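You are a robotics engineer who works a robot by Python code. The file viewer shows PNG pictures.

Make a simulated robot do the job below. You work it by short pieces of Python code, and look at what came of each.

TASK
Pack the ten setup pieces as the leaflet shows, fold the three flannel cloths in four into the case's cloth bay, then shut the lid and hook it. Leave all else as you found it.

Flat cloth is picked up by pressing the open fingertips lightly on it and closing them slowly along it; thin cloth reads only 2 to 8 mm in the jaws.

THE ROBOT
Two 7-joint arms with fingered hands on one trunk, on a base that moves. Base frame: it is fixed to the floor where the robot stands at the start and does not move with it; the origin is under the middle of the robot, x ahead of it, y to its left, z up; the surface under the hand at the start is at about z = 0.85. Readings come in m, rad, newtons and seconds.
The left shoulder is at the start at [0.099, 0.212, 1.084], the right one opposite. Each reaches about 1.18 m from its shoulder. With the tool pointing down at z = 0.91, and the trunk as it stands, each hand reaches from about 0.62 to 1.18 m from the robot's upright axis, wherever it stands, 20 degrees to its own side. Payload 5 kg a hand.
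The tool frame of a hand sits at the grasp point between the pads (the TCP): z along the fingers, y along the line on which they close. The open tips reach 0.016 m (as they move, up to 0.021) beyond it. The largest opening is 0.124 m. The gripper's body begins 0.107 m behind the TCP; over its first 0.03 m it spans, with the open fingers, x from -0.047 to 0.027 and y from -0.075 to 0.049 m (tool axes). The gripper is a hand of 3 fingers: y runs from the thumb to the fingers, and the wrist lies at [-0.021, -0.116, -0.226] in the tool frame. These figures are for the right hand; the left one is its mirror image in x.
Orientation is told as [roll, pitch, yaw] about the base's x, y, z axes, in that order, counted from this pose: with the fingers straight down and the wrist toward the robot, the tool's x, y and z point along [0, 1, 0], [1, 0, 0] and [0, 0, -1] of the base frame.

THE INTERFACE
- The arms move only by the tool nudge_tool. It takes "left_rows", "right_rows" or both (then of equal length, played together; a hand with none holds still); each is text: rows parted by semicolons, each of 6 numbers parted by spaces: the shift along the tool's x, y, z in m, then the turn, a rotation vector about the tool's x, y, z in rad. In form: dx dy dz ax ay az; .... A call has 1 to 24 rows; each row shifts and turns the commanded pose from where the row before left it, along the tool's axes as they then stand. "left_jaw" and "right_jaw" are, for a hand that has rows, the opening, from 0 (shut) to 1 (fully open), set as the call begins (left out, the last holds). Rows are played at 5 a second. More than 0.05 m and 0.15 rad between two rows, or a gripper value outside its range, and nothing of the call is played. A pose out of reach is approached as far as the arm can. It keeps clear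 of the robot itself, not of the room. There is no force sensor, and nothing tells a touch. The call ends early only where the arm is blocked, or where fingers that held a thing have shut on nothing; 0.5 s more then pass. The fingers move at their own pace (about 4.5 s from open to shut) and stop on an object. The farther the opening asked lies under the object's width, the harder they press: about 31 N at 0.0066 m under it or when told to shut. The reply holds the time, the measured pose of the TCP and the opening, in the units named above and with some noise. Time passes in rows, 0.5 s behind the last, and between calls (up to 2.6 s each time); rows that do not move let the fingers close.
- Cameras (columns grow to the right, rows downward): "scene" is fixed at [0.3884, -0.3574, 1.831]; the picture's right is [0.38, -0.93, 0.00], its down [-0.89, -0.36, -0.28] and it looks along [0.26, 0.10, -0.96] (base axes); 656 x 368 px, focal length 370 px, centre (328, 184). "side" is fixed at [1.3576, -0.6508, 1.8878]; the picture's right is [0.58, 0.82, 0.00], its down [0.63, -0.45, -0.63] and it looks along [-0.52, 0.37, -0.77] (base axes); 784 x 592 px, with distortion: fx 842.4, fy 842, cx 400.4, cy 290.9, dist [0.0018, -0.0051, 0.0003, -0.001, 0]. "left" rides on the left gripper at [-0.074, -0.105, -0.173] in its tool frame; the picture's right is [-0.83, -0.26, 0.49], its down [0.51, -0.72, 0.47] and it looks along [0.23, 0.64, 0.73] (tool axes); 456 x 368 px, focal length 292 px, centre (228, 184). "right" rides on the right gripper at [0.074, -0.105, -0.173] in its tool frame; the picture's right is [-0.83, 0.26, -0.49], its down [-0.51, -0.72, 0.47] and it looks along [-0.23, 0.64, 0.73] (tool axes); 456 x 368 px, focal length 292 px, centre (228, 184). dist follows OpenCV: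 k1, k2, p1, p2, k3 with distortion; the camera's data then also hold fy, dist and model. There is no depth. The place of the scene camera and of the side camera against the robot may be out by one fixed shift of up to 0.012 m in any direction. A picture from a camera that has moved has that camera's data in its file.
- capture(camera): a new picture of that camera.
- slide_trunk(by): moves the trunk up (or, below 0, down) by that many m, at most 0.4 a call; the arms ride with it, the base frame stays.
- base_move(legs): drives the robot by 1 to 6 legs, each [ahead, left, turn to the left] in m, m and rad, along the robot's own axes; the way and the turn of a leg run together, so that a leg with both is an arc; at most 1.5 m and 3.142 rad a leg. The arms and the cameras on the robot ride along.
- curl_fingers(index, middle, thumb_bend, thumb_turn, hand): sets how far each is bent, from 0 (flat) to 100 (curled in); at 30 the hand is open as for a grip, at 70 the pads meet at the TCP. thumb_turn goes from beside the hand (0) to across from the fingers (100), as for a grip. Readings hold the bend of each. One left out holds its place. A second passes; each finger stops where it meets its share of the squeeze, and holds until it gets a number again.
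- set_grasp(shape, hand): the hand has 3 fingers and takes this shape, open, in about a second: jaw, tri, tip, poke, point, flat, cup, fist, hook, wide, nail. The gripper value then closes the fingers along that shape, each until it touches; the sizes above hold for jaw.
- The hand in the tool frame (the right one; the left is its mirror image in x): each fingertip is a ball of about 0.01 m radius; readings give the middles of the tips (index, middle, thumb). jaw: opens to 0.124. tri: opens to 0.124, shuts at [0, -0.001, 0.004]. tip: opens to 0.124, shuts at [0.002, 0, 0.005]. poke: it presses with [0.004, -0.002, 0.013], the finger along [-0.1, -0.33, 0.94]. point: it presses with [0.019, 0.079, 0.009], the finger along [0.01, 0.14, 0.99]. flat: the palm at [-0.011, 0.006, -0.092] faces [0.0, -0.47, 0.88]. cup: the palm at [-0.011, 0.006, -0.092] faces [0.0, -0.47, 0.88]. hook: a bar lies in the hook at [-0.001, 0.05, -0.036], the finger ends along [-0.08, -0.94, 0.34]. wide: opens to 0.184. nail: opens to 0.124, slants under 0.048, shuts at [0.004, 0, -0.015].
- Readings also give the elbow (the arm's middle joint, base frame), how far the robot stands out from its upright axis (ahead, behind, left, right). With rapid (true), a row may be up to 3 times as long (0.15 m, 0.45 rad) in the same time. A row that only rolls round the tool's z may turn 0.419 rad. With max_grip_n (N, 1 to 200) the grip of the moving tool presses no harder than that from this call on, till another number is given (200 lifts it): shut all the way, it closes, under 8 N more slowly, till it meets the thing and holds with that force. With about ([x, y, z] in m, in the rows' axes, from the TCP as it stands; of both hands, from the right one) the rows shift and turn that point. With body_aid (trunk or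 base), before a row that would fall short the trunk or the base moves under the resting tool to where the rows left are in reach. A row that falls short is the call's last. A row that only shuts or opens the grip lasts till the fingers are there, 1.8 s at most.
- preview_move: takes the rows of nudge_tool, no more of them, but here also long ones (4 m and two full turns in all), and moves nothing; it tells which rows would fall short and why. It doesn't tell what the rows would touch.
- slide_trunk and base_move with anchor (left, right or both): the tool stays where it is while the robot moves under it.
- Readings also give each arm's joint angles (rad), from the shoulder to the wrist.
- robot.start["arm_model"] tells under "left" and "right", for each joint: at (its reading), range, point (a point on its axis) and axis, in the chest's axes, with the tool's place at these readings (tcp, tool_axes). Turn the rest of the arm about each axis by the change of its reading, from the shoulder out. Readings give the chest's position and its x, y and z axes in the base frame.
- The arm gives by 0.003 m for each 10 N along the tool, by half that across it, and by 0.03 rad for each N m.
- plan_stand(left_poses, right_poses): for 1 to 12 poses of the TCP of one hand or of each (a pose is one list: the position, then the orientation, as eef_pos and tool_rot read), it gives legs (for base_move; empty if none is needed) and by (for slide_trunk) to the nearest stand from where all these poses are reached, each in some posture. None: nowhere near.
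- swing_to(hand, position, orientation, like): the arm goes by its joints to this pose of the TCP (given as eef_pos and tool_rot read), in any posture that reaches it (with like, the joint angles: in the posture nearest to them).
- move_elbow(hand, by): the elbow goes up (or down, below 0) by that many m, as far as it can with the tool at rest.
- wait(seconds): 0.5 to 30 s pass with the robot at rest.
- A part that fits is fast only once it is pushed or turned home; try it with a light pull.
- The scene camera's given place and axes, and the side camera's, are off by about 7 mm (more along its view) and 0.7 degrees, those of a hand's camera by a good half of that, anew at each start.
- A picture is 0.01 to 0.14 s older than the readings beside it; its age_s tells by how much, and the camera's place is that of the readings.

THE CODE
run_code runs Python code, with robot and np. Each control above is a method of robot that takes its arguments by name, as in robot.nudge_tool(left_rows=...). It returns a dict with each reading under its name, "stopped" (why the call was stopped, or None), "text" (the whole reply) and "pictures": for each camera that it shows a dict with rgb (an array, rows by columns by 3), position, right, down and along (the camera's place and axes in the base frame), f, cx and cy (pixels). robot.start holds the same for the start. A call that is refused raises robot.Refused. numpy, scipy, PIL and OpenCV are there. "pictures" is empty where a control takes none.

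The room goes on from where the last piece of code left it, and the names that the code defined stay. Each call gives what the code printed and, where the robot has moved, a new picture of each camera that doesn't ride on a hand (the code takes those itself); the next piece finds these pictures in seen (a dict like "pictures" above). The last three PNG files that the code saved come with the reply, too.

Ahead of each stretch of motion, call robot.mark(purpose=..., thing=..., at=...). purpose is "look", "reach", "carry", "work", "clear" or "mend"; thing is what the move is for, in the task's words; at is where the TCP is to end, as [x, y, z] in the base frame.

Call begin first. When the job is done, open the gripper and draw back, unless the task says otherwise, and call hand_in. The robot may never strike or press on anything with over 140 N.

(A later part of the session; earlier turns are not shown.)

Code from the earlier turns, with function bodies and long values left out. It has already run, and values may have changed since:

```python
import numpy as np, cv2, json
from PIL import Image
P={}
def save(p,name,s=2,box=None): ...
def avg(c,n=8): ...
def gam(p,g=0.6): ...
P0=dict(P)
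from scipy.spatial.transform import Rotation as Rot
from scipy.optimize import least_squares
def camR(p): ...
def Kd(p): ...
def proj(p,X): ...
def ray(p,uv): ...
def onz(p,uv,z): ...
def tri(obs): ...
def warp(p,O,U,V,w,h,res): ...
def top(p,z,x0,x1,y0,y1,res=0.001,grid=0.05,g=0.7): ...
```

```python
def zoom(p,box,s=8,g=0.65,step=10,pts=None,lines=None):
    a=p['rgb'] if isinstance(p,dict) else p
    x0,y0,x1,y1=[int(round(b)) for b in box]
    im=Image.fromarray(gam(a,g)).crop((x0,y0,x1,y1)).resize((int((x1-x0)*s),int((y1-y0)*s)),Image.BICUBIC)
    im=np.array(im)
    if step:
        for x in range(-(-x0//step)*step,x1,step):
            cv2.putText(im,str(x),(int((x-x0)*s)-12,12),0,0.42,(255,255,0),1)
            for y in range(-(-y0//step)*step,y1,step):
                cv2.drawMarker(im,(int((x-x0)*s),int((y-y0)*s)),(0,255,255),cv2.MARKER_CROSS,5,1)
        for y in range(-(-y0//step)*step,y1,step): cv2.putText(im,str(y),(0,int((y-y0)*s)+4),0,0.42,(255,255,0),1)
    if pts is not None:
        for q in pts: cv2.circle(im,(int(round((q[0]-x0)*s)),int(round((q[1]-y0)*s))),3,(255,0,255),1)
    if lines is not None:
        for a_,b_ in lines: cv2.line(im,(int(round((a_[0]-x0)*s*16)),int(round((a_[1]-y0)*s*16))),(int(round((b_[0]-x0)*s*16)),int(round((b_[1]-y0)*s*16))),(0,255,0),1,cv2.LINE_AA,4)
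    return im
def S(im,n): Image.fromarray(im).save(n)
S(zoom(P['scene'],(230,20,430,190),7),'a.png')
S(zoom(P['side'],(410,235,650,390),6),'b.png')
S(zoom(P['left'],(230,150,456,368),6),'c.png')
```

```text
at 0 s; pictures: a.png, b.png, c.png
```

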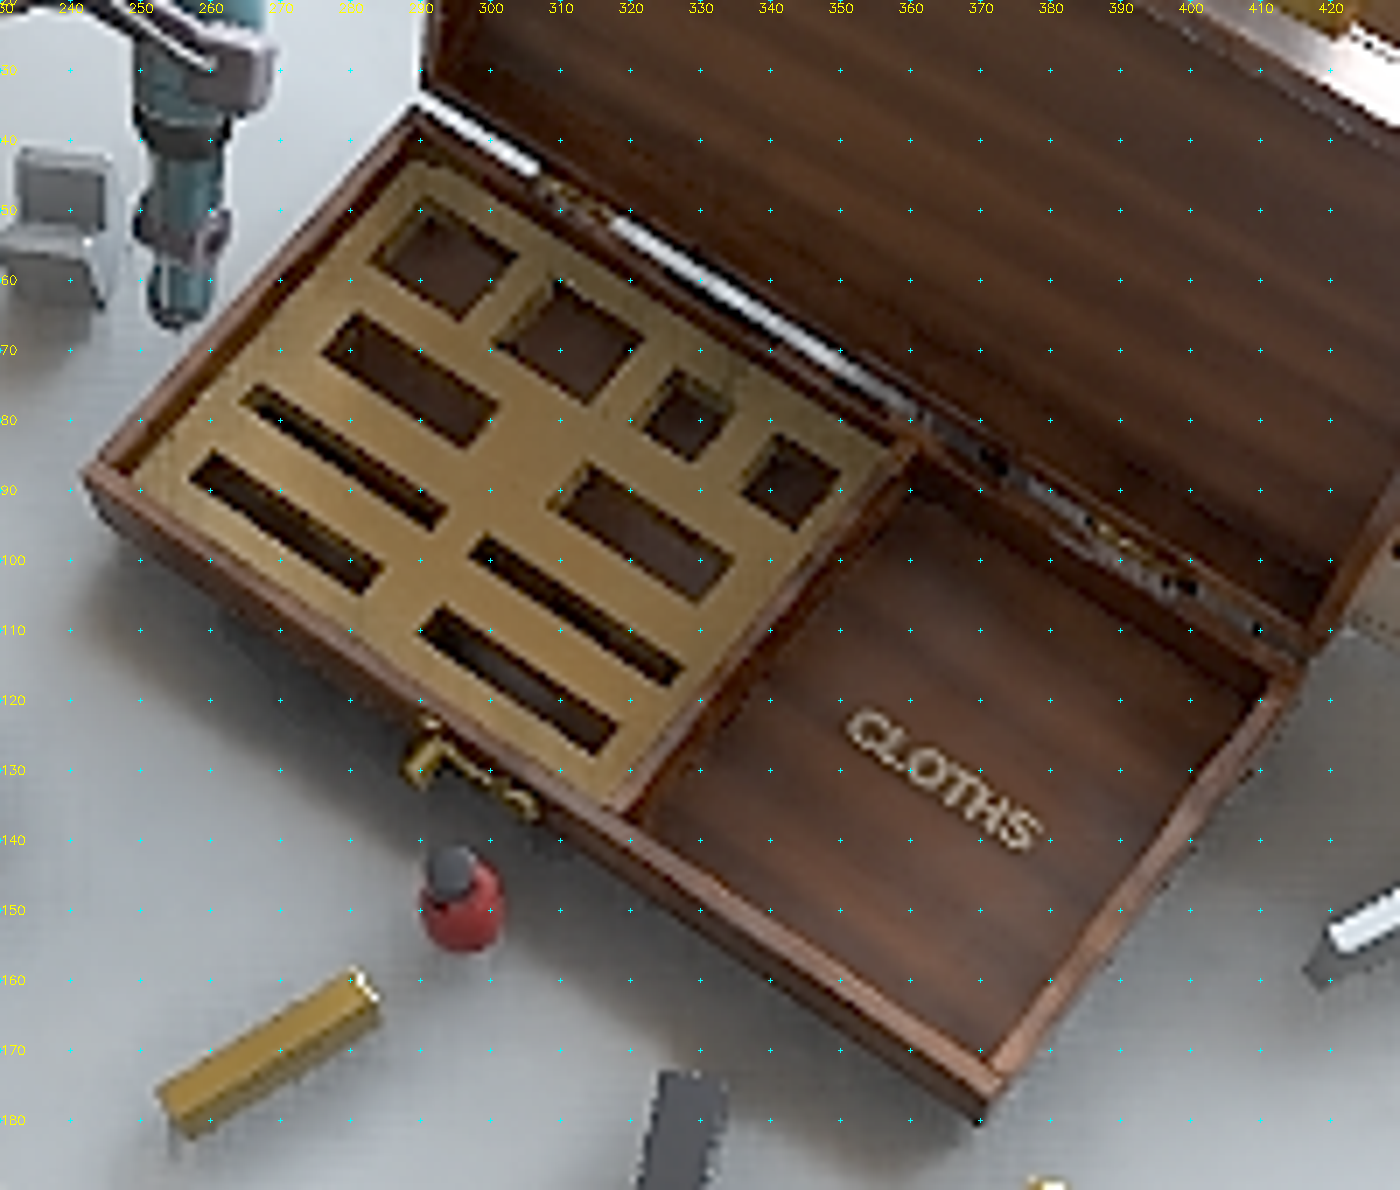

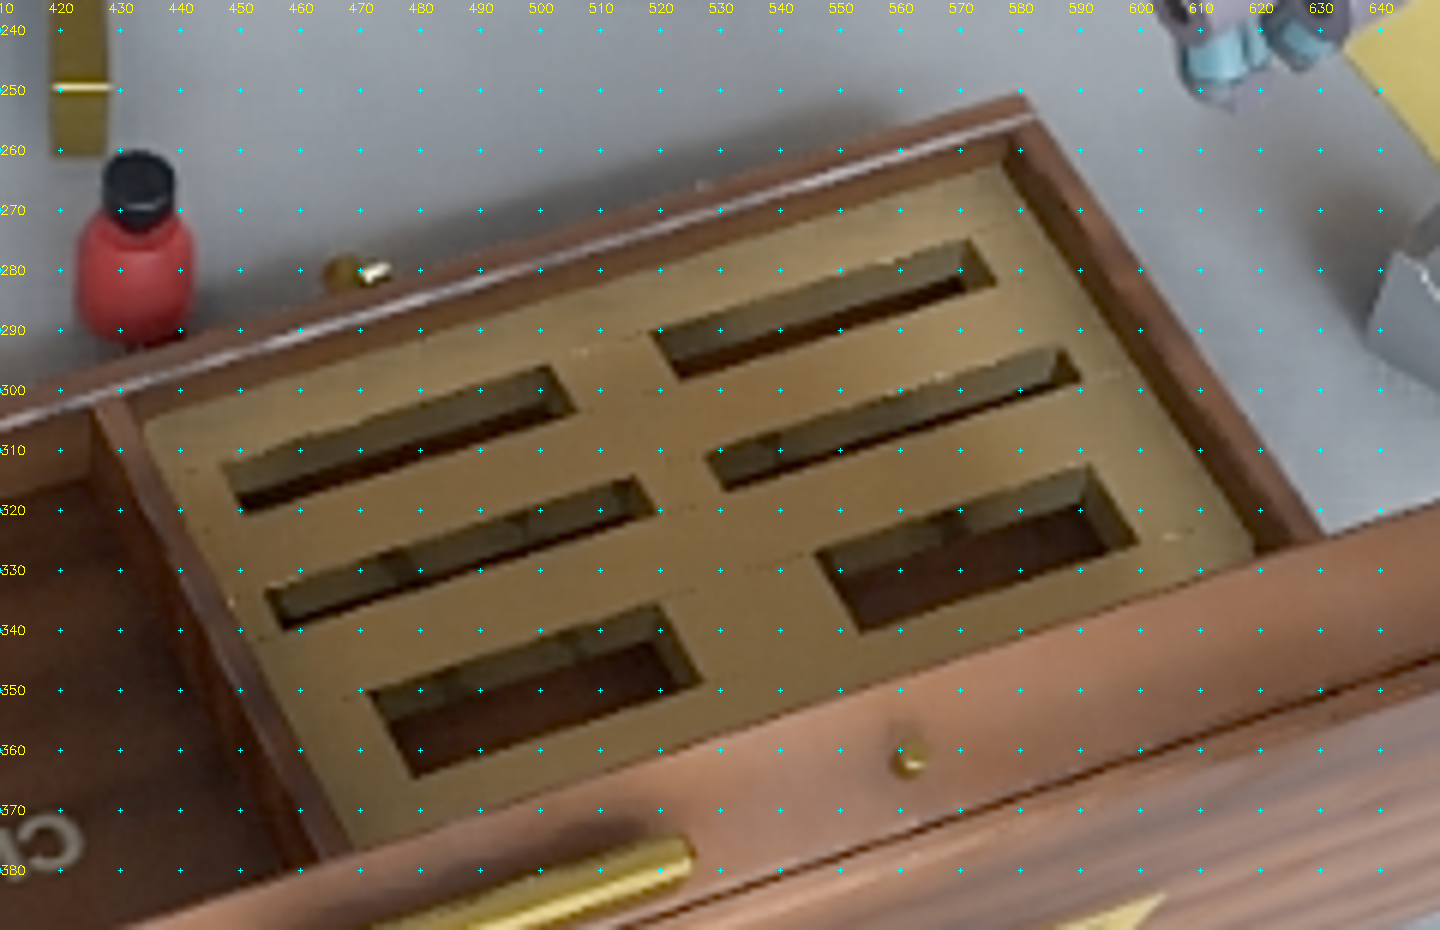

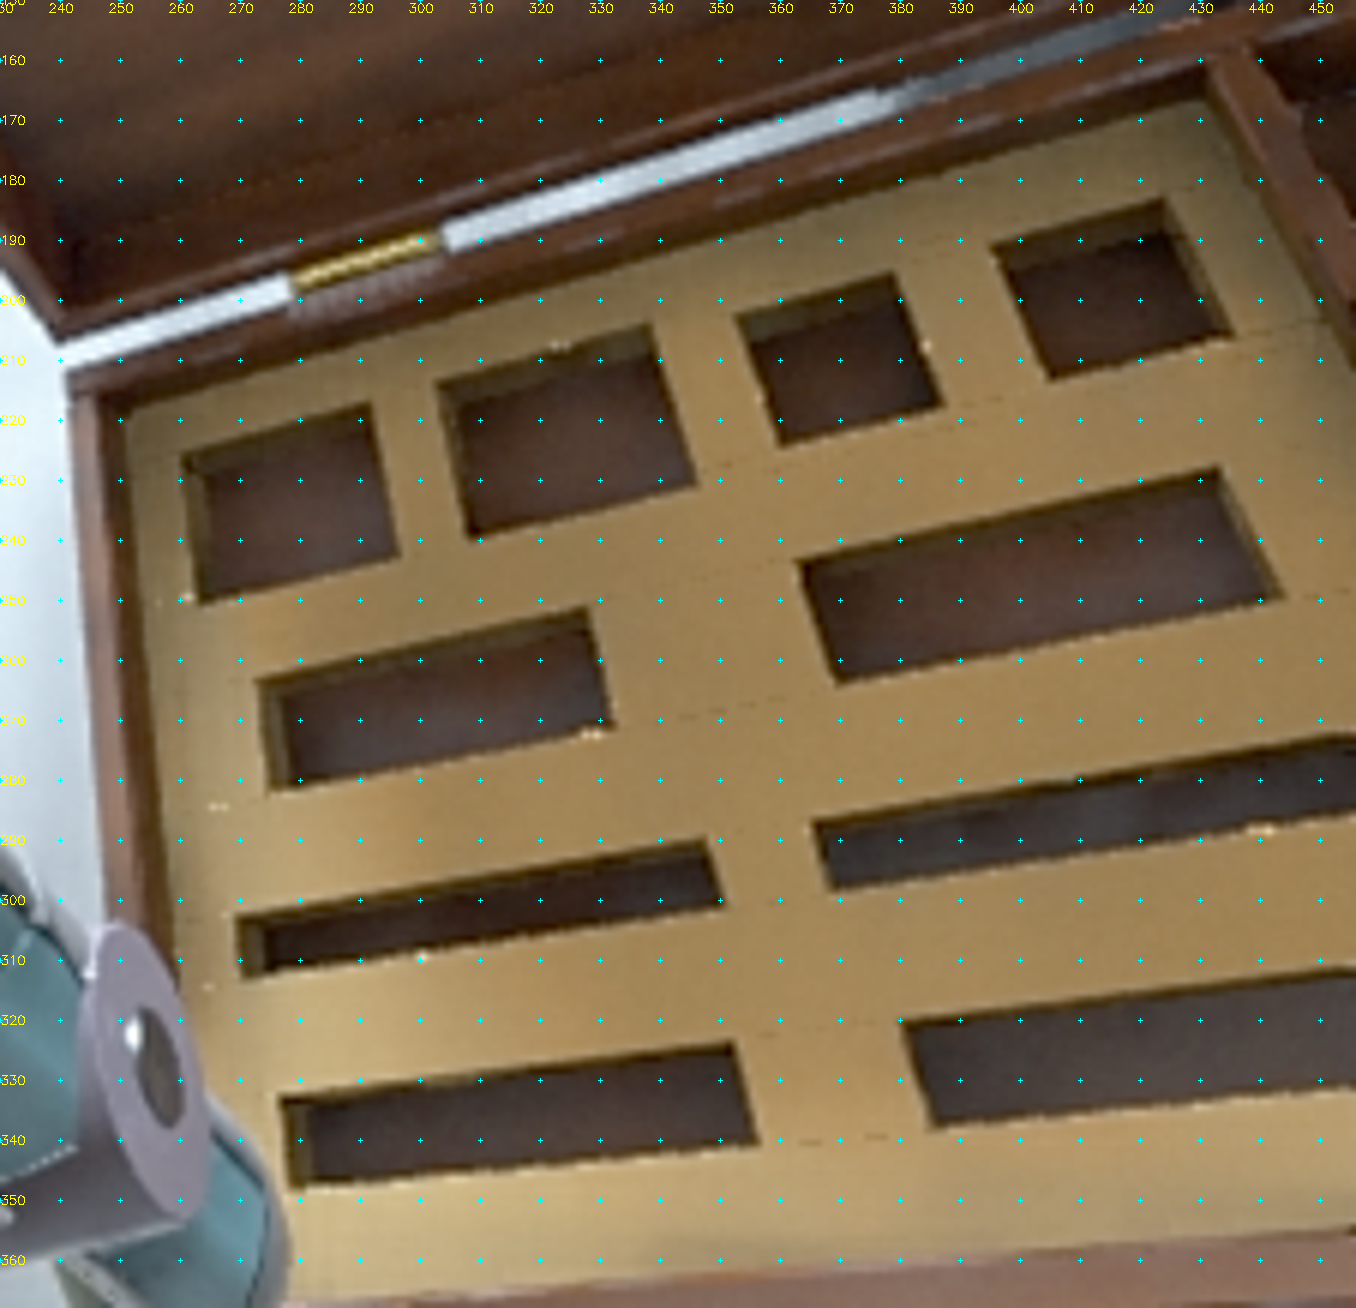

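```python
S(zoom(P['scene'],(295,120,495,270),7),'a.png')
S(zoom(P['side'],(110,200,380,520),4.5),'b.png')
S(zoom(P['right'],(0,50,290,368),4.5),'c.png')
```

```text
at 0 s; pictures: a.png, b.png, c.png
```

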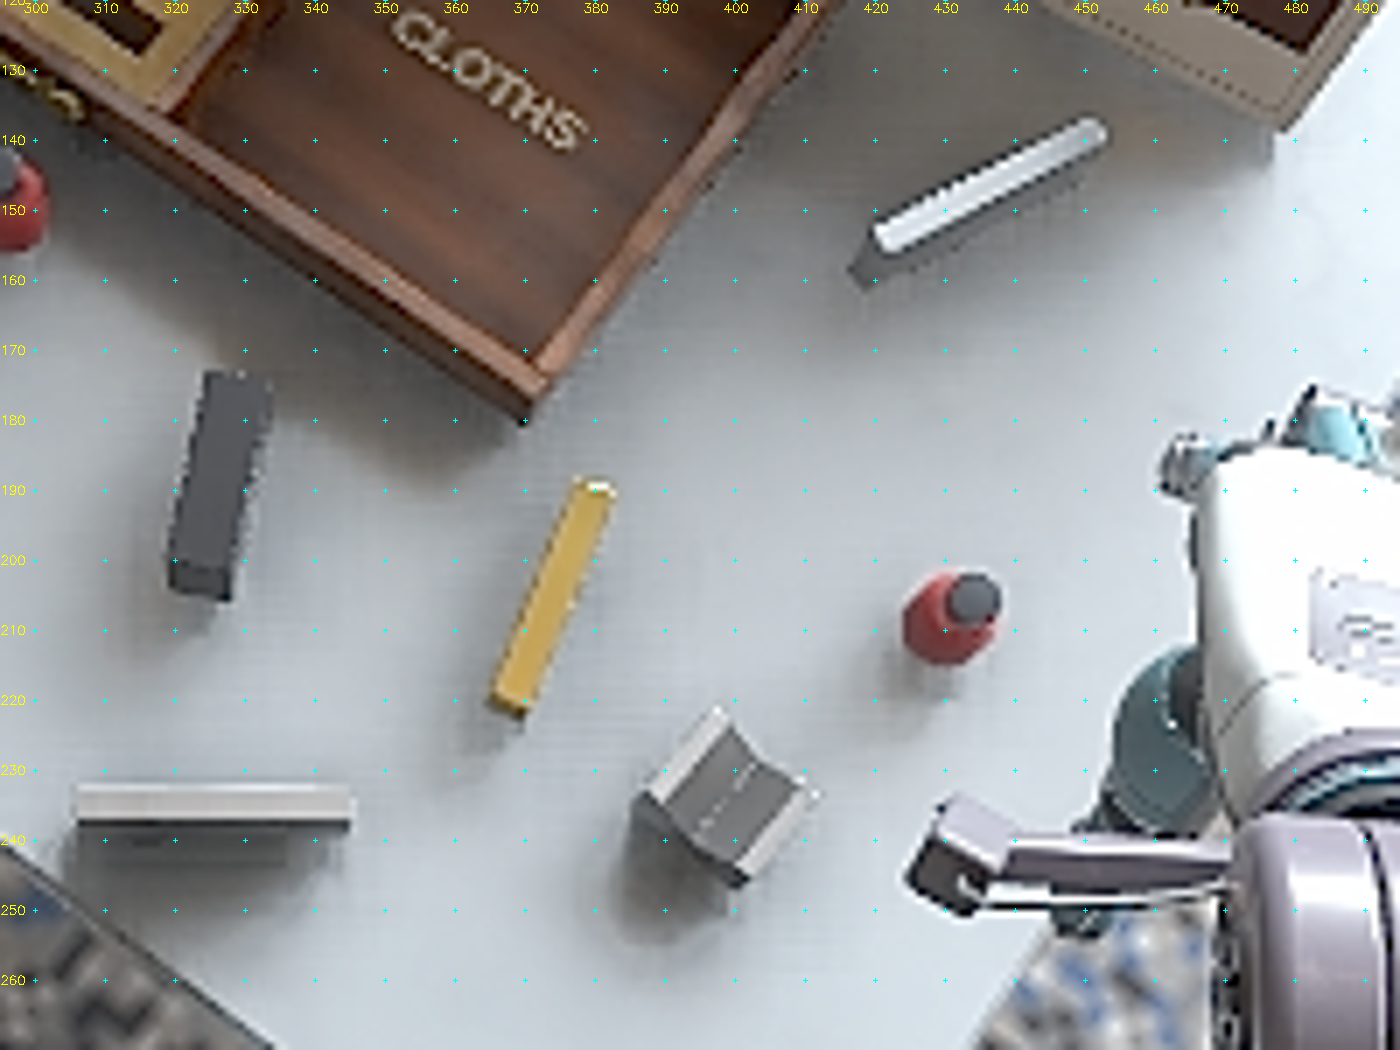

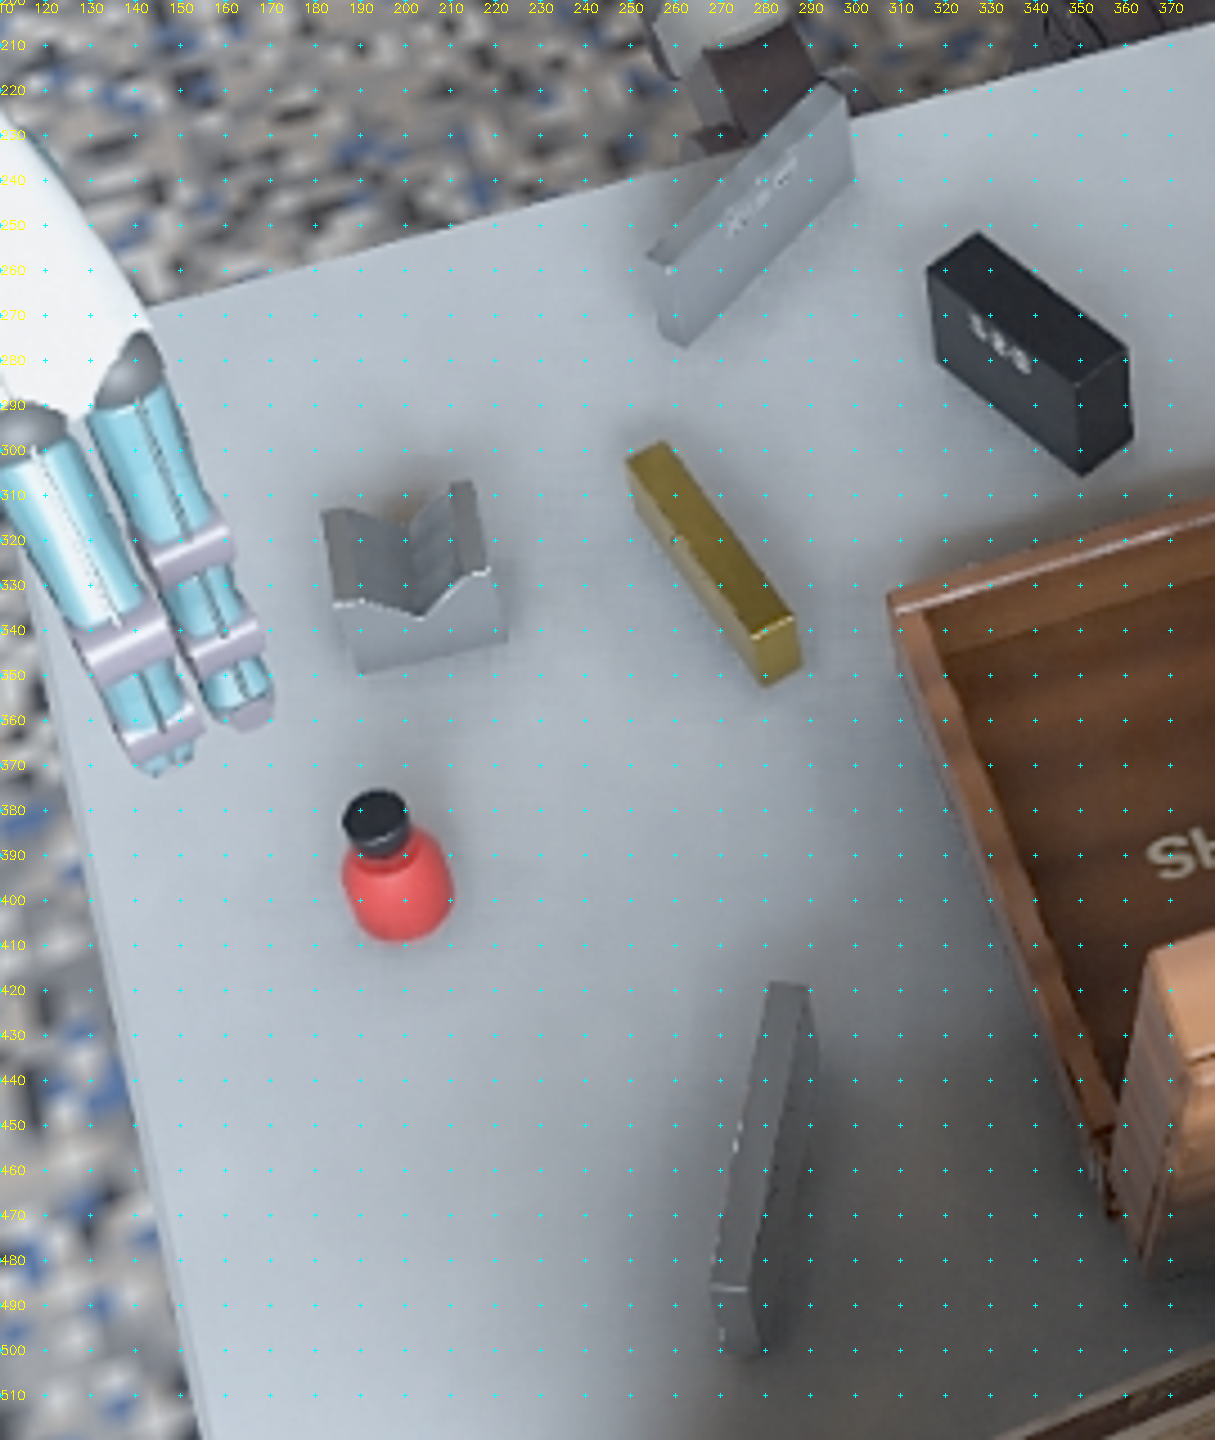

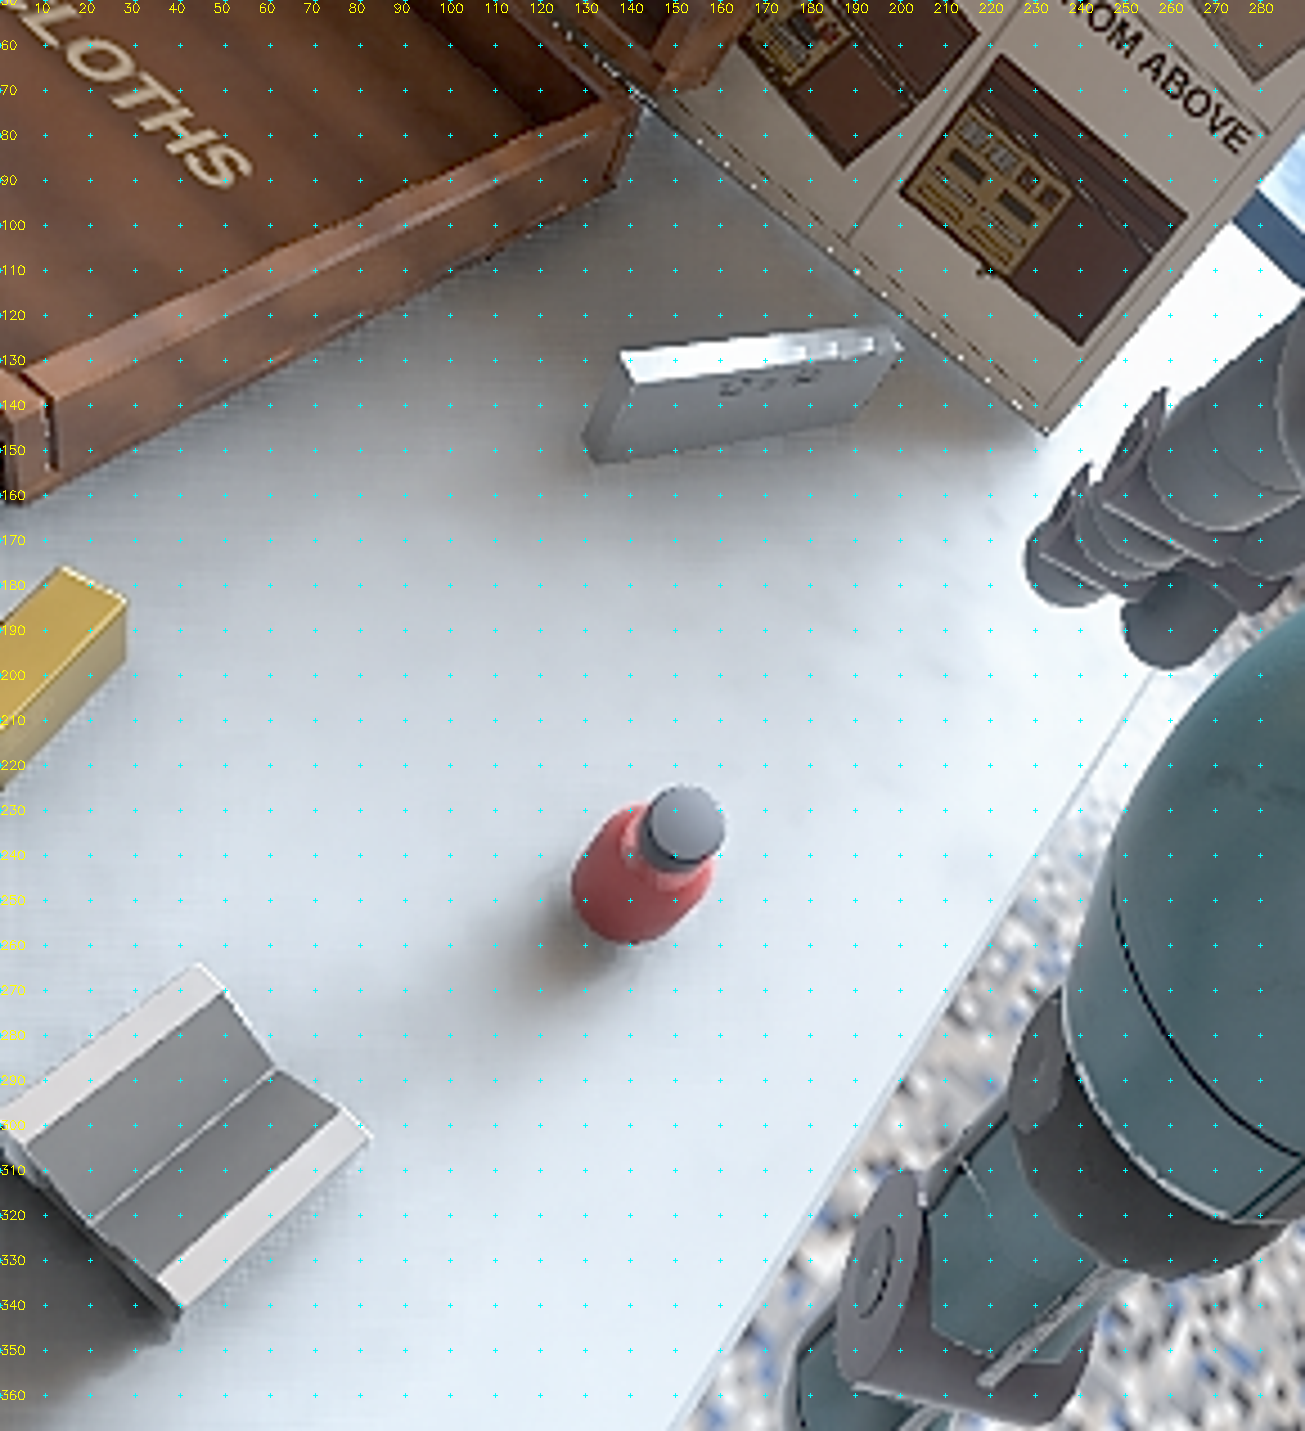

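```python
S(zoom(P['scene'],(20,0,300,190),5),'a.png')
S(zoom(P['side'],(480,90,784,330),4.5),'b.png')
S(zoom(P['left'],(0,130,290,368),4.5),'c.png')
```

```text
at 0 s; pictures: a.png, b.png, c.png
```

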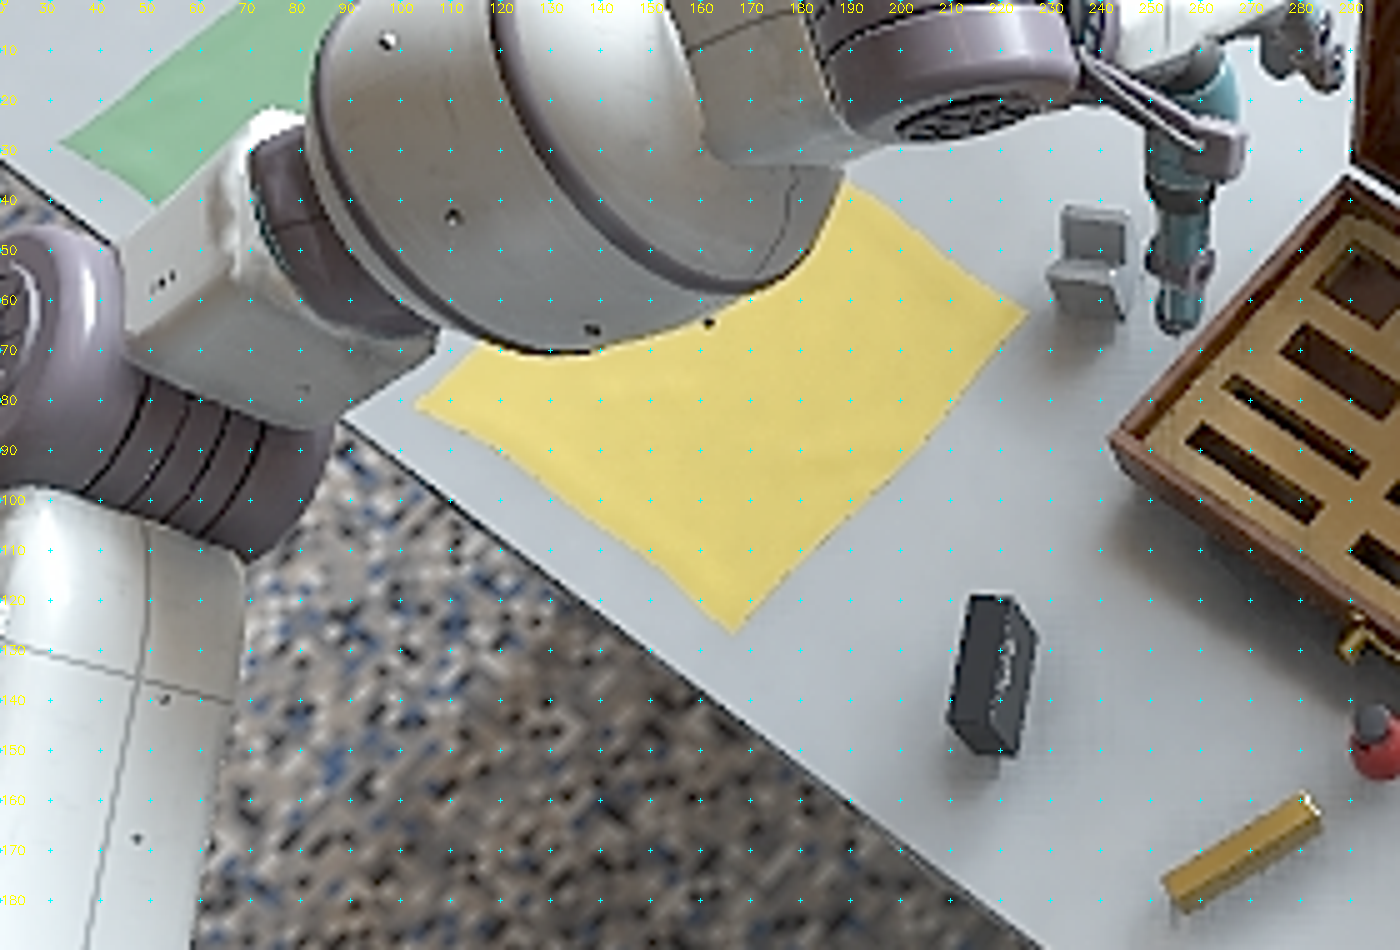

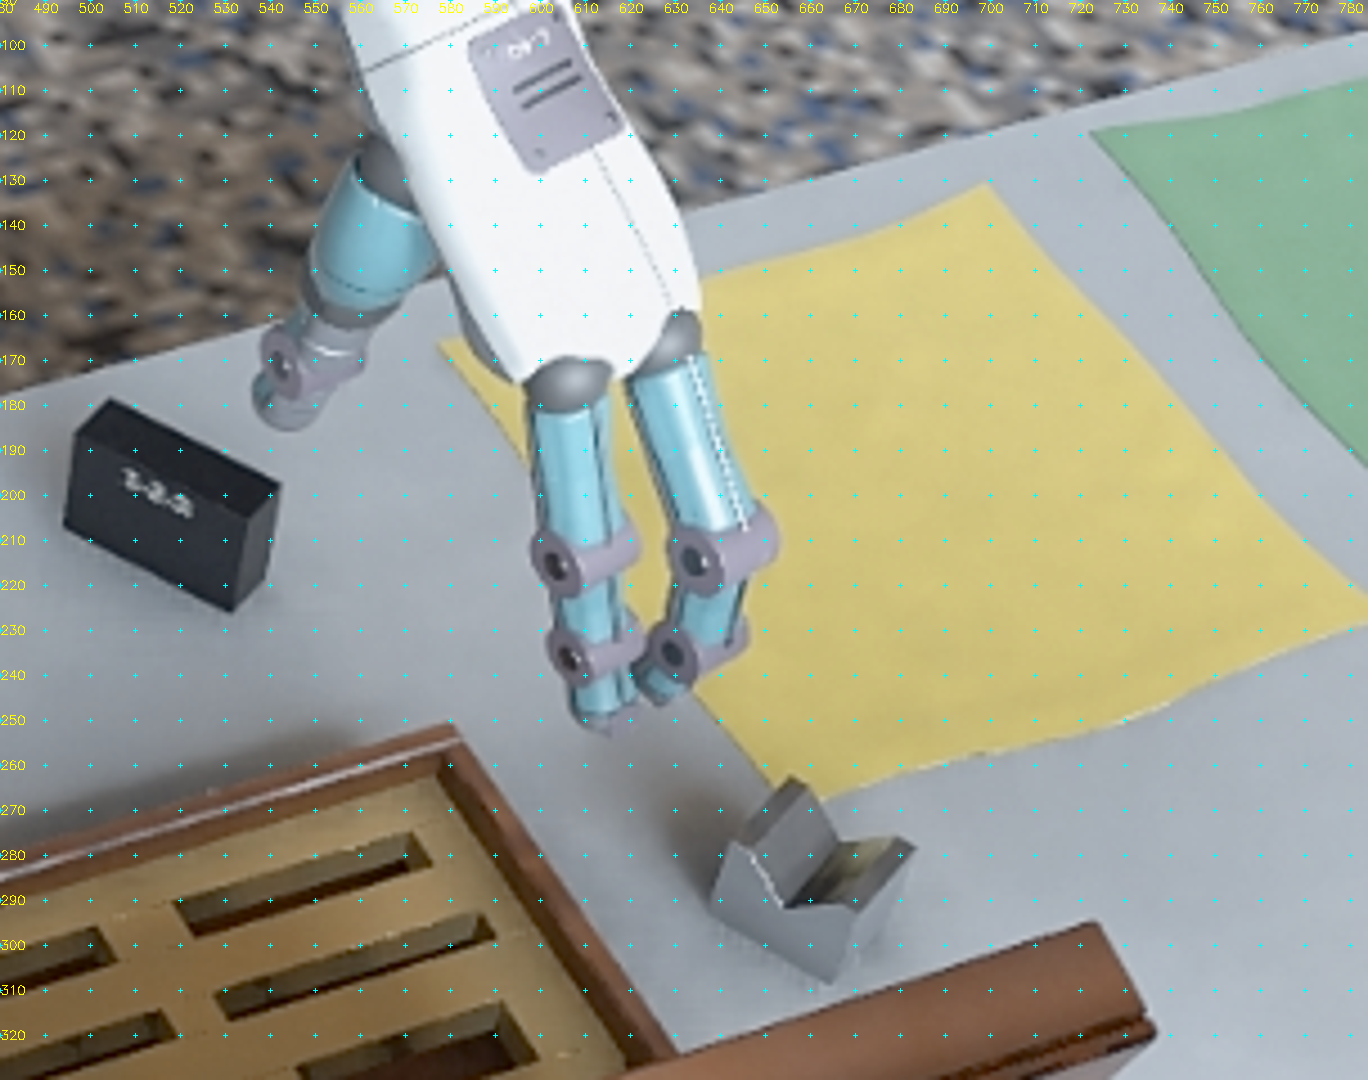

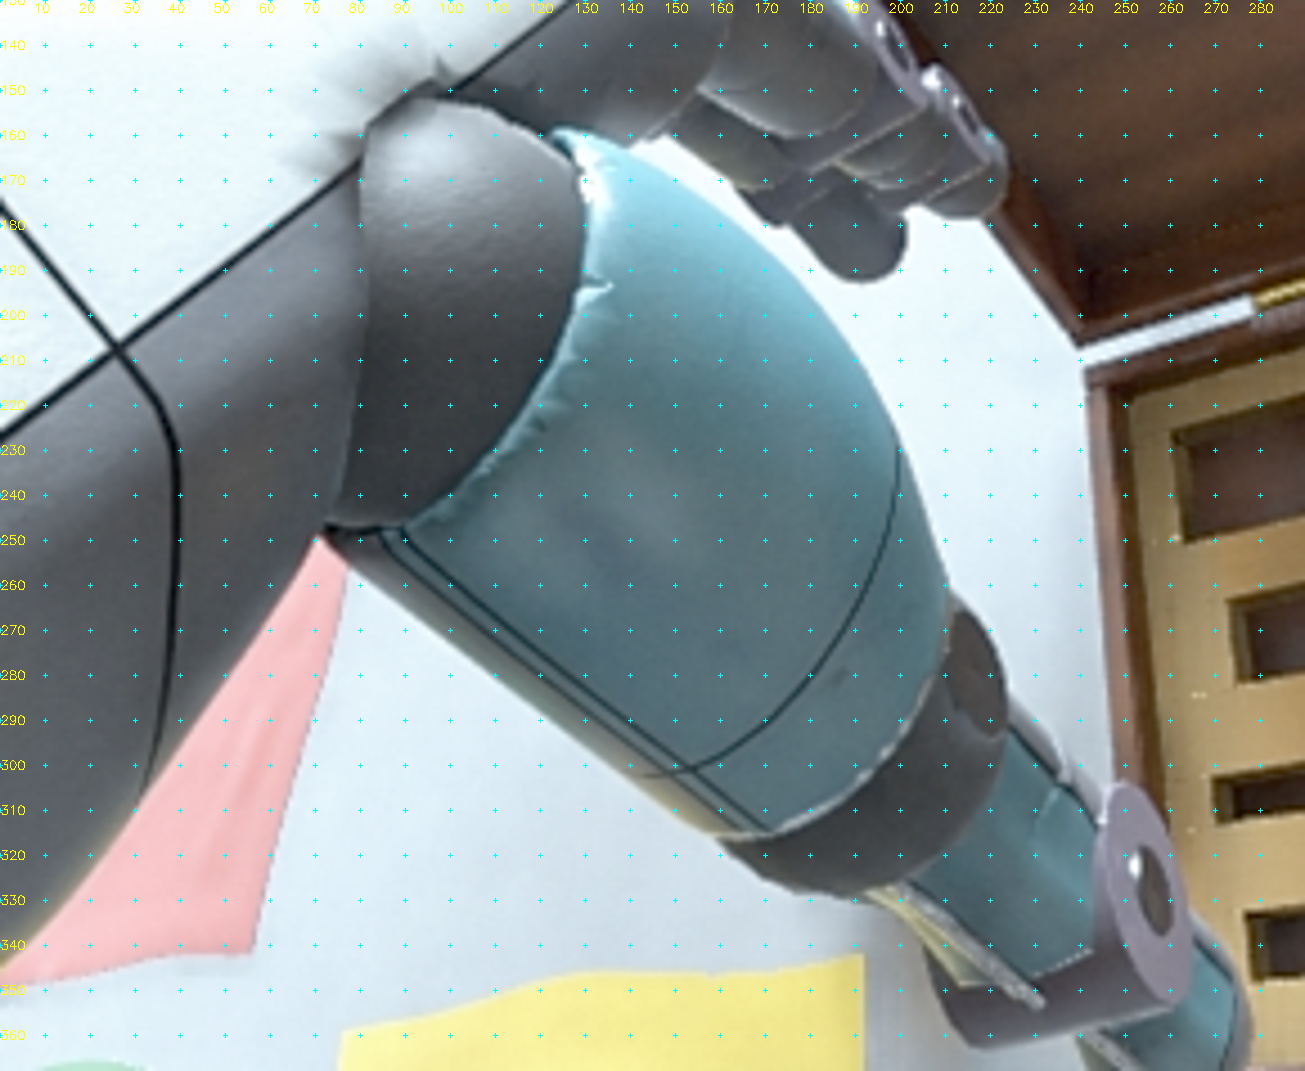

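```python
R0=np.array([[0,1,0],[1,0,0],[0,0,-1.]]).T
def Rt(rpy): return Rot.from_euler('xyz',rpy).as_matrix()@R0
def rpy_of(R): return Rot.from_matrix(R@R0.T).as_euler('xyz')
VIEWS={'scene':dict(p=P0['scene'],cam='scene'),'side':dict(p=P0['side'],cam='side'),
 'L0':dict(p=P0['left'],cam='left',tcp=np.array(robot.start['left_eef_pos']),R=Rt(robot.start['left_tool_rot'])),
 'R0':dict(p=P0['right'],cam='right',tcp=np.array(robot.start['right_eef_pos']),R=Rt(robot.start['right_tool_rot']))}
OBS=[]
def ob(view,s,off,d,sig=0.5):
    for k,v in d.items(): OBS.append((view,k,np.array(v,float)/s+off,sig))
def pk(n,BL=None,BR=None,FR=None,FL=None):
    return {'pk_%s_%s'%(n,k):v for k,v in dict(BL=BL,BR=BR,FR=FR,FL=FL).items() if v}
d={}
for a in [('V1',(181,453),(371,402),(400,556),(197,606)),('V2',(436,381),(652,323),(697,485),(469,541)),('B1',(736,314),(894,271),(944,407),(779,447)),('B2',(990,246),(1165,198),(1235,336),(1049,382)),('K1',(256,680),(589,605),(616,727),(271,793)),('K2',(796,562),(1219,466),(1284,597),(836,686)),('P1',(235,915),(707,839),(725,909),(242,981)),('P2',(811,820),None,None,(829,892)),('R1',(277,1097),(734,1041),(759,1144),(288,1189)),('R2',(901,1021),None,None,(931,1130))]: d.update(pk(*a))
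d['case_BL']=(65,372)
ob('L0',6,(230,150),d)
d={}
for n,FL,BL,BR,FR in [('R1',(968,238),(999,286),(680,381),(650,331)),('R2',(549,364),(579,412),(245,516),(219,463)),('P1',(1061,345),(1082,381),(725,492),(704,455)),('P2',(635,475),(656,514),(282,632),(263,591)),('K1',(1089,463),(1140,545),(861,635),(813,551)),('K2',(659,601),(705,686),(415,780),(367,691))]: d.update(pk(n,BL,BR,FR,FL))
d['case_FL']=(1022,94)
ob('side',6,(410,235),d)
d={}
for a in [('V1',(420,203),(521,258),(461,321),(368,259)),('V2',(551,276),(646,338),(587,404),(491,342)),('B1',(673,366),(738,406),(693,464),(634,422)),('B2',(779,431),(843,474),(797,533),(735,489)),('K1',(355,311),(502,406),(467,452),(319,352)),('K2',(587,463),(738,561),(699,605),(549,505)),('P1',(258,383),(450,510),(434,533),(239,403)),('P2',(485,536),(686,667),(670,689),(467,557)),('R1',(213,451),(386,567),(362,597),(187,479)),('R2',(441,605),(621,725),(597,757),(416,632))]: d.update(pk(*a))
d.update(case_FL=(82,472),case_BL=(416,103),case_BR=(1303,662))
ob('scene',7,(230,20),d)
ob('scene',7,(295,120),dict(case_FR=(550,387),VbFL=(718,704),VbFR=(822,792),VbNR=(746,876),VbNL=(642,789),Bbcap=(974,597),leafBR=(1283,133),PbNL=(871,228),PbNR=(887,255),PbFR=(1110,141),PbFL=(1096,116),RbFL=(573,478),RbFR=(617,486),Pa1=(77,785),Pa2=(354,787),Pa3=(354,819),Pa4=(77,820)),0.7)
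ob('side',4.5,(110,200),dict(case_FR=(887,596),VbNR=(320,510),VbNL=(470,480),VbFL=(490,570),VbFR=(334,605),Bbcap=(376,814),PbNR=(770,981),PbNL=(806,984),PbFL=(748,1291),PbFR=(710,1288),RbFR=(753,639),RbFL=(795,616),t_RbFR=(764,688),t_PbFR=(722,1356),Pa4=(825,84),Pa1=(843,93),Pa2=(668,270),Pa3=(646,256)),0.7)
ob('R0',4.5,(0,50),dict(VbFL=(199,962),VbFR=(374,1136),VbNR=(182,1312),RbFL=(62,566),RbFR=(127,599),t_RbFR=(126,662),PbNL=(620,351),PbNR=(634,385),PbFR=(904,347),PbFL=(886,324),Bbcap=(686,823),case_BR=(642,108),leafBR=(1046,436)),0.7)
ob('scene',5,(20,0),dict(c_yFL=(413,404),c_yFR=(733,634),c_yBR=(1029,313),c_gFL=(58,146),t_Ka1=(1038,635),t_Ka2=(1017,757)),0.7)
ob('side',4.5,(480,90),dict(c_yFL=(988,182),c_yFR=(437,344),c_gFR=(1088,131),t_Ka1=(232,613),t_Ka2=(63,526)),0.7)
ob('L0',4.5,(0,130),dict(c_yBR=(863,954),c_yBL=(343,1032),c_pFR=(252,954)),0.7)
# tool-frame points seen by own hand camera
TOBS=[('L0',[0.0166,0.0721,0.0051],(190.5,182),1.5),('L0',[-0.009,0.0712,0.0033],(212,167.5),2),('R0',[-0.0161,0.0719,0.0047],(259.8,187.7),1.5),('R0',[0.0089,0.0711,0.0037],(238.5,174),2)]
for v,x,uv,_ in TOBS:
    V=VIEWS[v]; print(v,proj(V['p'],V['tcp']+V['R']@x),uv)
for h,k in (('left','L0'),('right','R0')):
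    V=VIEWS[k]; print(proj(P0['side'],V['tcp']+np.array(robot.start[h+'_fingertips'])@V['R'].T), proj(P0['scene'],V['tcp']+np.array(robot.start[h+'_fingertips'])@V['R'].T))
import pickle
names=sorted(set(o[1] for o in OBS))
for n in names:
    oo=[(VIEWS[o[0]]['p'],o[2]) for o in OBS if o[1]==n]
    if len(oo)>1 and (not n.startswith('pk') or n.endswith('FL')): 
        X,e=tri(oo); print(n,X.round(4),e)
```

```text
L0 [[192.14667456 184.87675315]] (190.5, 182)
L0 [[214.5697937  169.88042897]] (212, 167.5)
R0 [[263.46944937 185.66273193]] (259.8, 187.7)
R0 [[241.20129022 171.44849279]] (238.5, 174)
[[615.00311911 249.58369062]
 [629.44205166 242.49768293]
 [545.82353634 182.99144259]] [[275.97962266  18.31343546]
 [266.55552776  15.26134583]
 [246.88044998  64.96045141]]
[[168.28713483 358.30587368]
 [150.25017544 368.78581264]
 [115.41530626 288.02395901]] [[452.83250696 190.68713978]
 [463.40573415 194.45823455]
 [437.73456011 251.10897645]]
Bbcap [ 0.6698 -0.5162  0.9117] [array([-6.5,  2.4]), array([-2.1,  1.1]), array([13.6, -5.9])]
Pa1 [ 0.4972 -0.2498  0.9232] [array([-1.9, -1.6]), array([-3.8,  1.2])]
Pa2 [ 0.5332 -0.3404  0.9219] [array([-1.9, -1.6]), array([-3.9,  1. ])]
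Pa3 [ 0.5229 -0.3439  0.9217] [array([-2.1, -1.7]), array([-4.3,  1.1])]
Pa4 [ 0.4866 -0.2529  0.9201] [array([-2.4, -2. ]), array([-4.6,  1.4])]
PbFL [ 0.8707 -0.5019  0.8991] [array([-7.5,  3. ]), array([-1.6,  3.6]), array([10.9, -3.6])]
PbFR [ 0.8637 -0.5103  0.8997] [array([-7.2,  2.6]), array([-1.7,  3.5]), array([10.4, -3.3])]
PbNL [ 0.7938 -0.438   0.9025] [array([-6.4,  2.9]), array([-1.9,  2.2]), array([11.6, -4.5])]
PbNR [ 0.7862 -0.4466  0.9019] [array([-6.6,  2.8]), array([-2.3,  2.3]), array([11.6, -4.6])]
RbFL [ 0.6639 -0.3698  0.8934] [array([-5.1,  2.4]), array([-3.5,  0.5]), array([14.2, -7.4])]
RbFR [ 0.665  -0.3853  0.895 ] [array([-5.5,  2.9]), array([-3.3,  0.3]), array([15.8, -8.2])]
VbFL [ 0.6003 -0.4448  0.9097] [array([-5.7,  1.9]), array([-4. , -0.7]), array([17.2, -9.7])]
VbFR [ 0.5846 -0.4901  0.9094] [array([-5.5,  1.9]), array([-2.5, -0.9]), array([16.7, -9.1])]
VbNL [ 0.5714 -0.4356  0.9165] [array([-1.8, -1.4]), array([-3.8,  0.8])]
VbNR [ 0.5477 -0.4764  0.9119] [array([-4.5,  1.5]), array([-2.4, -1.6]), array([ 17.6, -10.6])]
c_yBR [0.838  0.1275 0.9553] [array([-1. , -1.3]), array([3.7, 0.6])]
c_yFL [0.6893 0.4836 0.8783] [array([-3.1, -2.6]), array([-4.5,  3.7])]
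c_yFR [0.6298 0.2369 0.8777] [array([-2.5, -2.1]), array([-4. ,  2.8])]
case_BL [1.1722 0.1151 0.6632] [array([-1.5, -1.9]), array([-0.3,  1.8])]
case_BR [ 0.9165 -0.395   0.8738] [array([-6.1,  1.5]), array([11.1,  0.5])]
case_FL [0.803 0.075 0.918] [array([-4.1,  2.5]), array([-2. , -1.9])]
case_FR [ 0.6967 -0.3532  0.9254] [array([-2. , -1.6]), array([-4.5,  1.4])]
leafBR [ 0.9636 -0.598   0.7951] [array([-5. , -1.4]), array([6.5, 3.1])]
pk_B1_FL [ 0.9324 -0.1044  0.8428] [array([-1.2, -8.3]), array([-2.7,  3. ])]
pk_B2_FL [ 0.9149 -0.1585  0.8501] [array([-1.8, -8.6]), array([-2.5,  3. ])]
pk_K1_FL [0.8901 0.0238 0.8957] [array([ 2.8, -9. ]), array([-3. ,  1.2]), array([-4.9,  0.4])]
pk_K2_FL [ 0.8612 -0.0895  0.8925] [array([ 3.9, -9.9]), array([-2.3,  2.1]), array([-5.4,  0.6])]
pk_P1_FL [0.8574 0.0443 0.8958] [array([ 2.9, -9.2]), array([-3.3,  0.8]), array([-4.7,  0. ])]
pk_P2_FL [ 0.828  -0.0688  0.8936] [array([ 4.6, -9.7]), array([-2. ,  1.6]), array([-5.1,  0.3])]
pk_R1_FL [0.8181 0.0484 0.898 ] [array([ 3.7, -9.4]), array([-3.2,  0.5]), array([-4.6, -0.4])]
pk_R2_FL [ 0.7889 -0.064   0.8959] [array([  5. , -11.1]), array([-1.8,  1. ]), array([-5.1,  0.3])]
pk_V1_FL [0.9614 0.0369 0.8487] [array([ 2.1, -8.2]), array([-3.8,  2.1])]
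pk_V2_FL [ 0.9465 -0.0304  0.8422] [array([-0.1, -7.9]), array([-2.9,  2.7])]
t_Ka1 [0.6933 0.0765 0.878 ] [array([-2.1, -1.9]), array([-4.1,  2.4])]
t_Ka2 [0.6229 0.0542 0.8787] [array([-2.2, -1.8]), array([-3.9,  2.2])]
t_RbFR [ 0.655  -0.3758  0.8493] [array([ 0.1, -0.1]), array([0.2, 0.2])]
at 0 s; pictures: none, as the robot has not moved
```

```python
TOBS=[('L0','L0',[0.0166,0.0721,0.0051],(190.5,182),1.5),('L0','L0',[-0.009,0.0712,0.0033],(212,167.5),2),('R0','R0',[-0.0161,0.0719,0.0047],(259.8,187.7),1.5),('R0','R0',[0.0089,0.0711,0.0037],(238.5,174),2),
('side','L0',[-0.0001,-0.072,0.0022],(544.4,178),1.5),('side','L0',[-0.009,0.0712,0.0033],(612.8,245.5),1.5),('scene','L0',[-0.0001,-0.072,0.0022],(255.5,62.3),1.0),
('side','R0',[0.0089,0.0711,0.0037],(163,354),2),('side','R0',[-0.0161,0.0719,0.0047],(145.5,364.5),2),('scene','R0',[0.0009,-0.0723,0.0023],(449.5,250),1.0)]
CAL={c:np.zeros(6) for c in ['scene','side','left','right']}
def corr(p,c,cal=None,dt=0):
    v=(cal or CAL)[c]; R=camR(p); q=dict(p)
    q['position']=p['position']+v[:3]@R+dt
    R2=Rot.from_rotvec(v[3:]).as_matrix()@R
    q['right'],q['down'],q['along']=R2; return q
def BA(verbose=True,armsig=0.0025):
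    global CAL,PTS,ZT,ZP,DT
    names=sorted(n for n in set(o[1] for o in OBS))
    hv=[k for k in VIEWS if VIEWS[k]['cam'] in('left','right')]
    byv={k:[o for o in OBS if o[0]==k] for k in VIEWS}
    idx={n:i for i,n in enumerate(names)}
    X0=[]
    for n in names:
        o=[o for o in OBS if o[1]==n][0]; X0.append(onz(corr(VIEWS[o[0]]['p'],VIEWS[o[0]]['cam']),o[2],0.88))
    cams=list(CAL)
    x0=np.r_[np.concatenate([CAL[c] for c in cams]),np.zeros(3*len(hv)),0.85,0.87,0.88,np.ravel(X0)]
    def un(x):
        cal={c:x[6*i:6*i+6] for i,c in enumerate(cams)}; dt={k:x[24+3*i:27+3*i] for i,k in enumerate(hv)}
        j=24+3*len(hv); return cal,dt,x[j],x[j+1],x[j+2],x[j+3:].reshape(-1,3)
    def res(x,show=False):
        cal,dt,zt,zp,zc,X=un(x); r=[]; ps={}
        for k,V in VIEWS.items():
            p=ps[k]=corr(V['p'],V['cam'],cal,dt.get(k,0))
            if not byv[k]: continue
            e=proj(p,X[[idx[o[1]] for o in byv[k]]])-np.array([o[2] for o in byv[k]])
            if show: print(k,'rms',np.sqrt((e**2).mean()).round(2),[(o[1],ee.round(1)) for o,ee in zip(byv[k],e) if np.abs(ee).max()>1.2])
            r.append((e/np.array([o[3] for o in byv[k]])[:,None]).ravel())
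        for v,hvw,xt,uv,s in TOBS:
            V=VIEWS[hvw]; e=proj(ps[v],V['tcp']+dt[hvw]+V['R']@xt)[0]-uv; r.append(e/s)
            if show: print(' tip',v,hvw,e.round(1))
        for c in cams:
            r.append(cal[c][:3]/(0.010 if c in('scene','side') else 0.003)); r.append(cal[c][3:]/(0.010 if c in('scene','side') else 0.006))
        for k in hv: r.append(dt[k]/armsig)
        for n,i in idx.items():
            if n.startswith('pk'): r.append([(X[i,2]-zp)/0.0002])
            elif n.startswith('t_'): r.append([(X[i,2]-zt)/0.0003])
            elif n.startswith('c_'): r.append([(X[i,2]-zt-0.002)/0.001])
            elif n.startswith('case_'): r.append([(X[i,2]-zc)/0.0005])
            else: r.append([(X[i,2]-0.9)/1.0])
        return np.concatenate(r)
    s=least_squares(res,x0,loss='soft_l1',f_scale=2,x_scale=0.01)
    CAL,DT,ZT,ZP,ZC,X=un(s.x); PTS={n:X[i] for n,i in idx.items()}
    if verbose:
        res(s.x,True); print({c:v.round(4) for c,v in CAL.items()},{k:v.round(4) for k,v in DT.items()},ZT,ZP,ZC)
    return s
s=BA()
for n,X in PTS.items():
    if not n.startswith('pk'): print(n,X.round(4))
```

```text
scene rms 0.3 []
side rms 0.19 []
L0 rms 0.13 []
R0 rms 0.23 []
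 tip L0 L0 [0.7 0.9]
 tip L0 L0 [1.9 0.1]
 tip R0 R0 [0.2 0.6]
 tip R0 R0 [-1.   0.3]
 tip side L0 [ 0.7 -0.2]
 tip side L0 [ 1.6 -0.4]
 tip scene L0 [ 0.7 -0.5]
 tip side R0 [ 0.1 -0.5]
 tip side R0 [-0.7 -0.5]
 tip scene R0 [ 0.  -1.7]
{'scene': array([-0.0091,  0.0027,  0.003 ,  0.0051,  0.0157, -0.0007]), 'side': array([ 0.0025,  0.0004,  0.0072,  0.0054, -0.0006,  0.0036]), 'left': array([ 0.0009,  0.0016,  0.0041,  0.0007,  0.0022, -0.0003]), 'right': array([ 0.0012, -0.0013,  0.0005, -0.0051, -0.0075, -0.0081])} {'L0': array([-0.0002,  0.0006, -0.0003]), 'R0': array([ 0.0007, -0.0013,  0.0009])} 0.8470328496648774 0.8745882033921516 0.8908371456778954
Bbcap [ 0.67   -0.5105  0.897 ]
Pa1 [ 0.4833 -0.2334  0.8916]
Pa2 [ 0.5207 -0.3262  0.8904]
Pa3 [ 0.5102 -0.3295  0.8901]
Pa4 [ 0.4726 -0.2359  0.8883]
PbFL [ 0.871  -0.4953  0.8903]
PbFR [ 0.8644 -0.5039  0.8913]
PbNL [ 0.795  -0.4313  0.892 ]
PbNR [ 0.7874 -0.4398  0.8911]
RbFL [ 0.6648 -0.3609  0.8767]
RbFR [ 0.6651 -0.3762  0.877 ]
VbFL [ 0.599  -0.4369  0.8874]
VbFR [ 0.5827 -0.4842  0.8873]
VbNL [ 0.56   -0.4237  0.885 ]
VbNR [ 0.5444 -0.4704  0.8867]
c_gFL [0.7521 0.8289 0.849 ]
c_gFR [0.6777 0.5806 0.849 ]
c_pFR [0.9824 0.5151 0.849 ]
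c_yBL [0.9307 0.453  0.849 ]
c_yBR [0.8717 0.2016 0.849 ]
c_yFL [0.6766 0.5204 0.8492]
c_yFR [0.6172 0.2658 0.8489]
case_BL [1.0048 0.0451 0.8908]
case_BR [ 0.8966 -0.3885  0.8907]
case_FL [0.7948 0.0993 0.8908]
case_FR [ 0.6861 -0.3376  0.891 ]
leafBR [ 0.9149 -0.5748  0.8472]
t_Ka1 [0.6822 0.1024 0.847 ]
t_Ka2 [0.6102 0.0795 0.847 ]
t_PbFR [ 0.8634 -0.5052  0.847 ]
t_RbFR [ 0.6638 -0.3762  0.847 ]
at 0 s; pictures: none, as the robot has not moved
```

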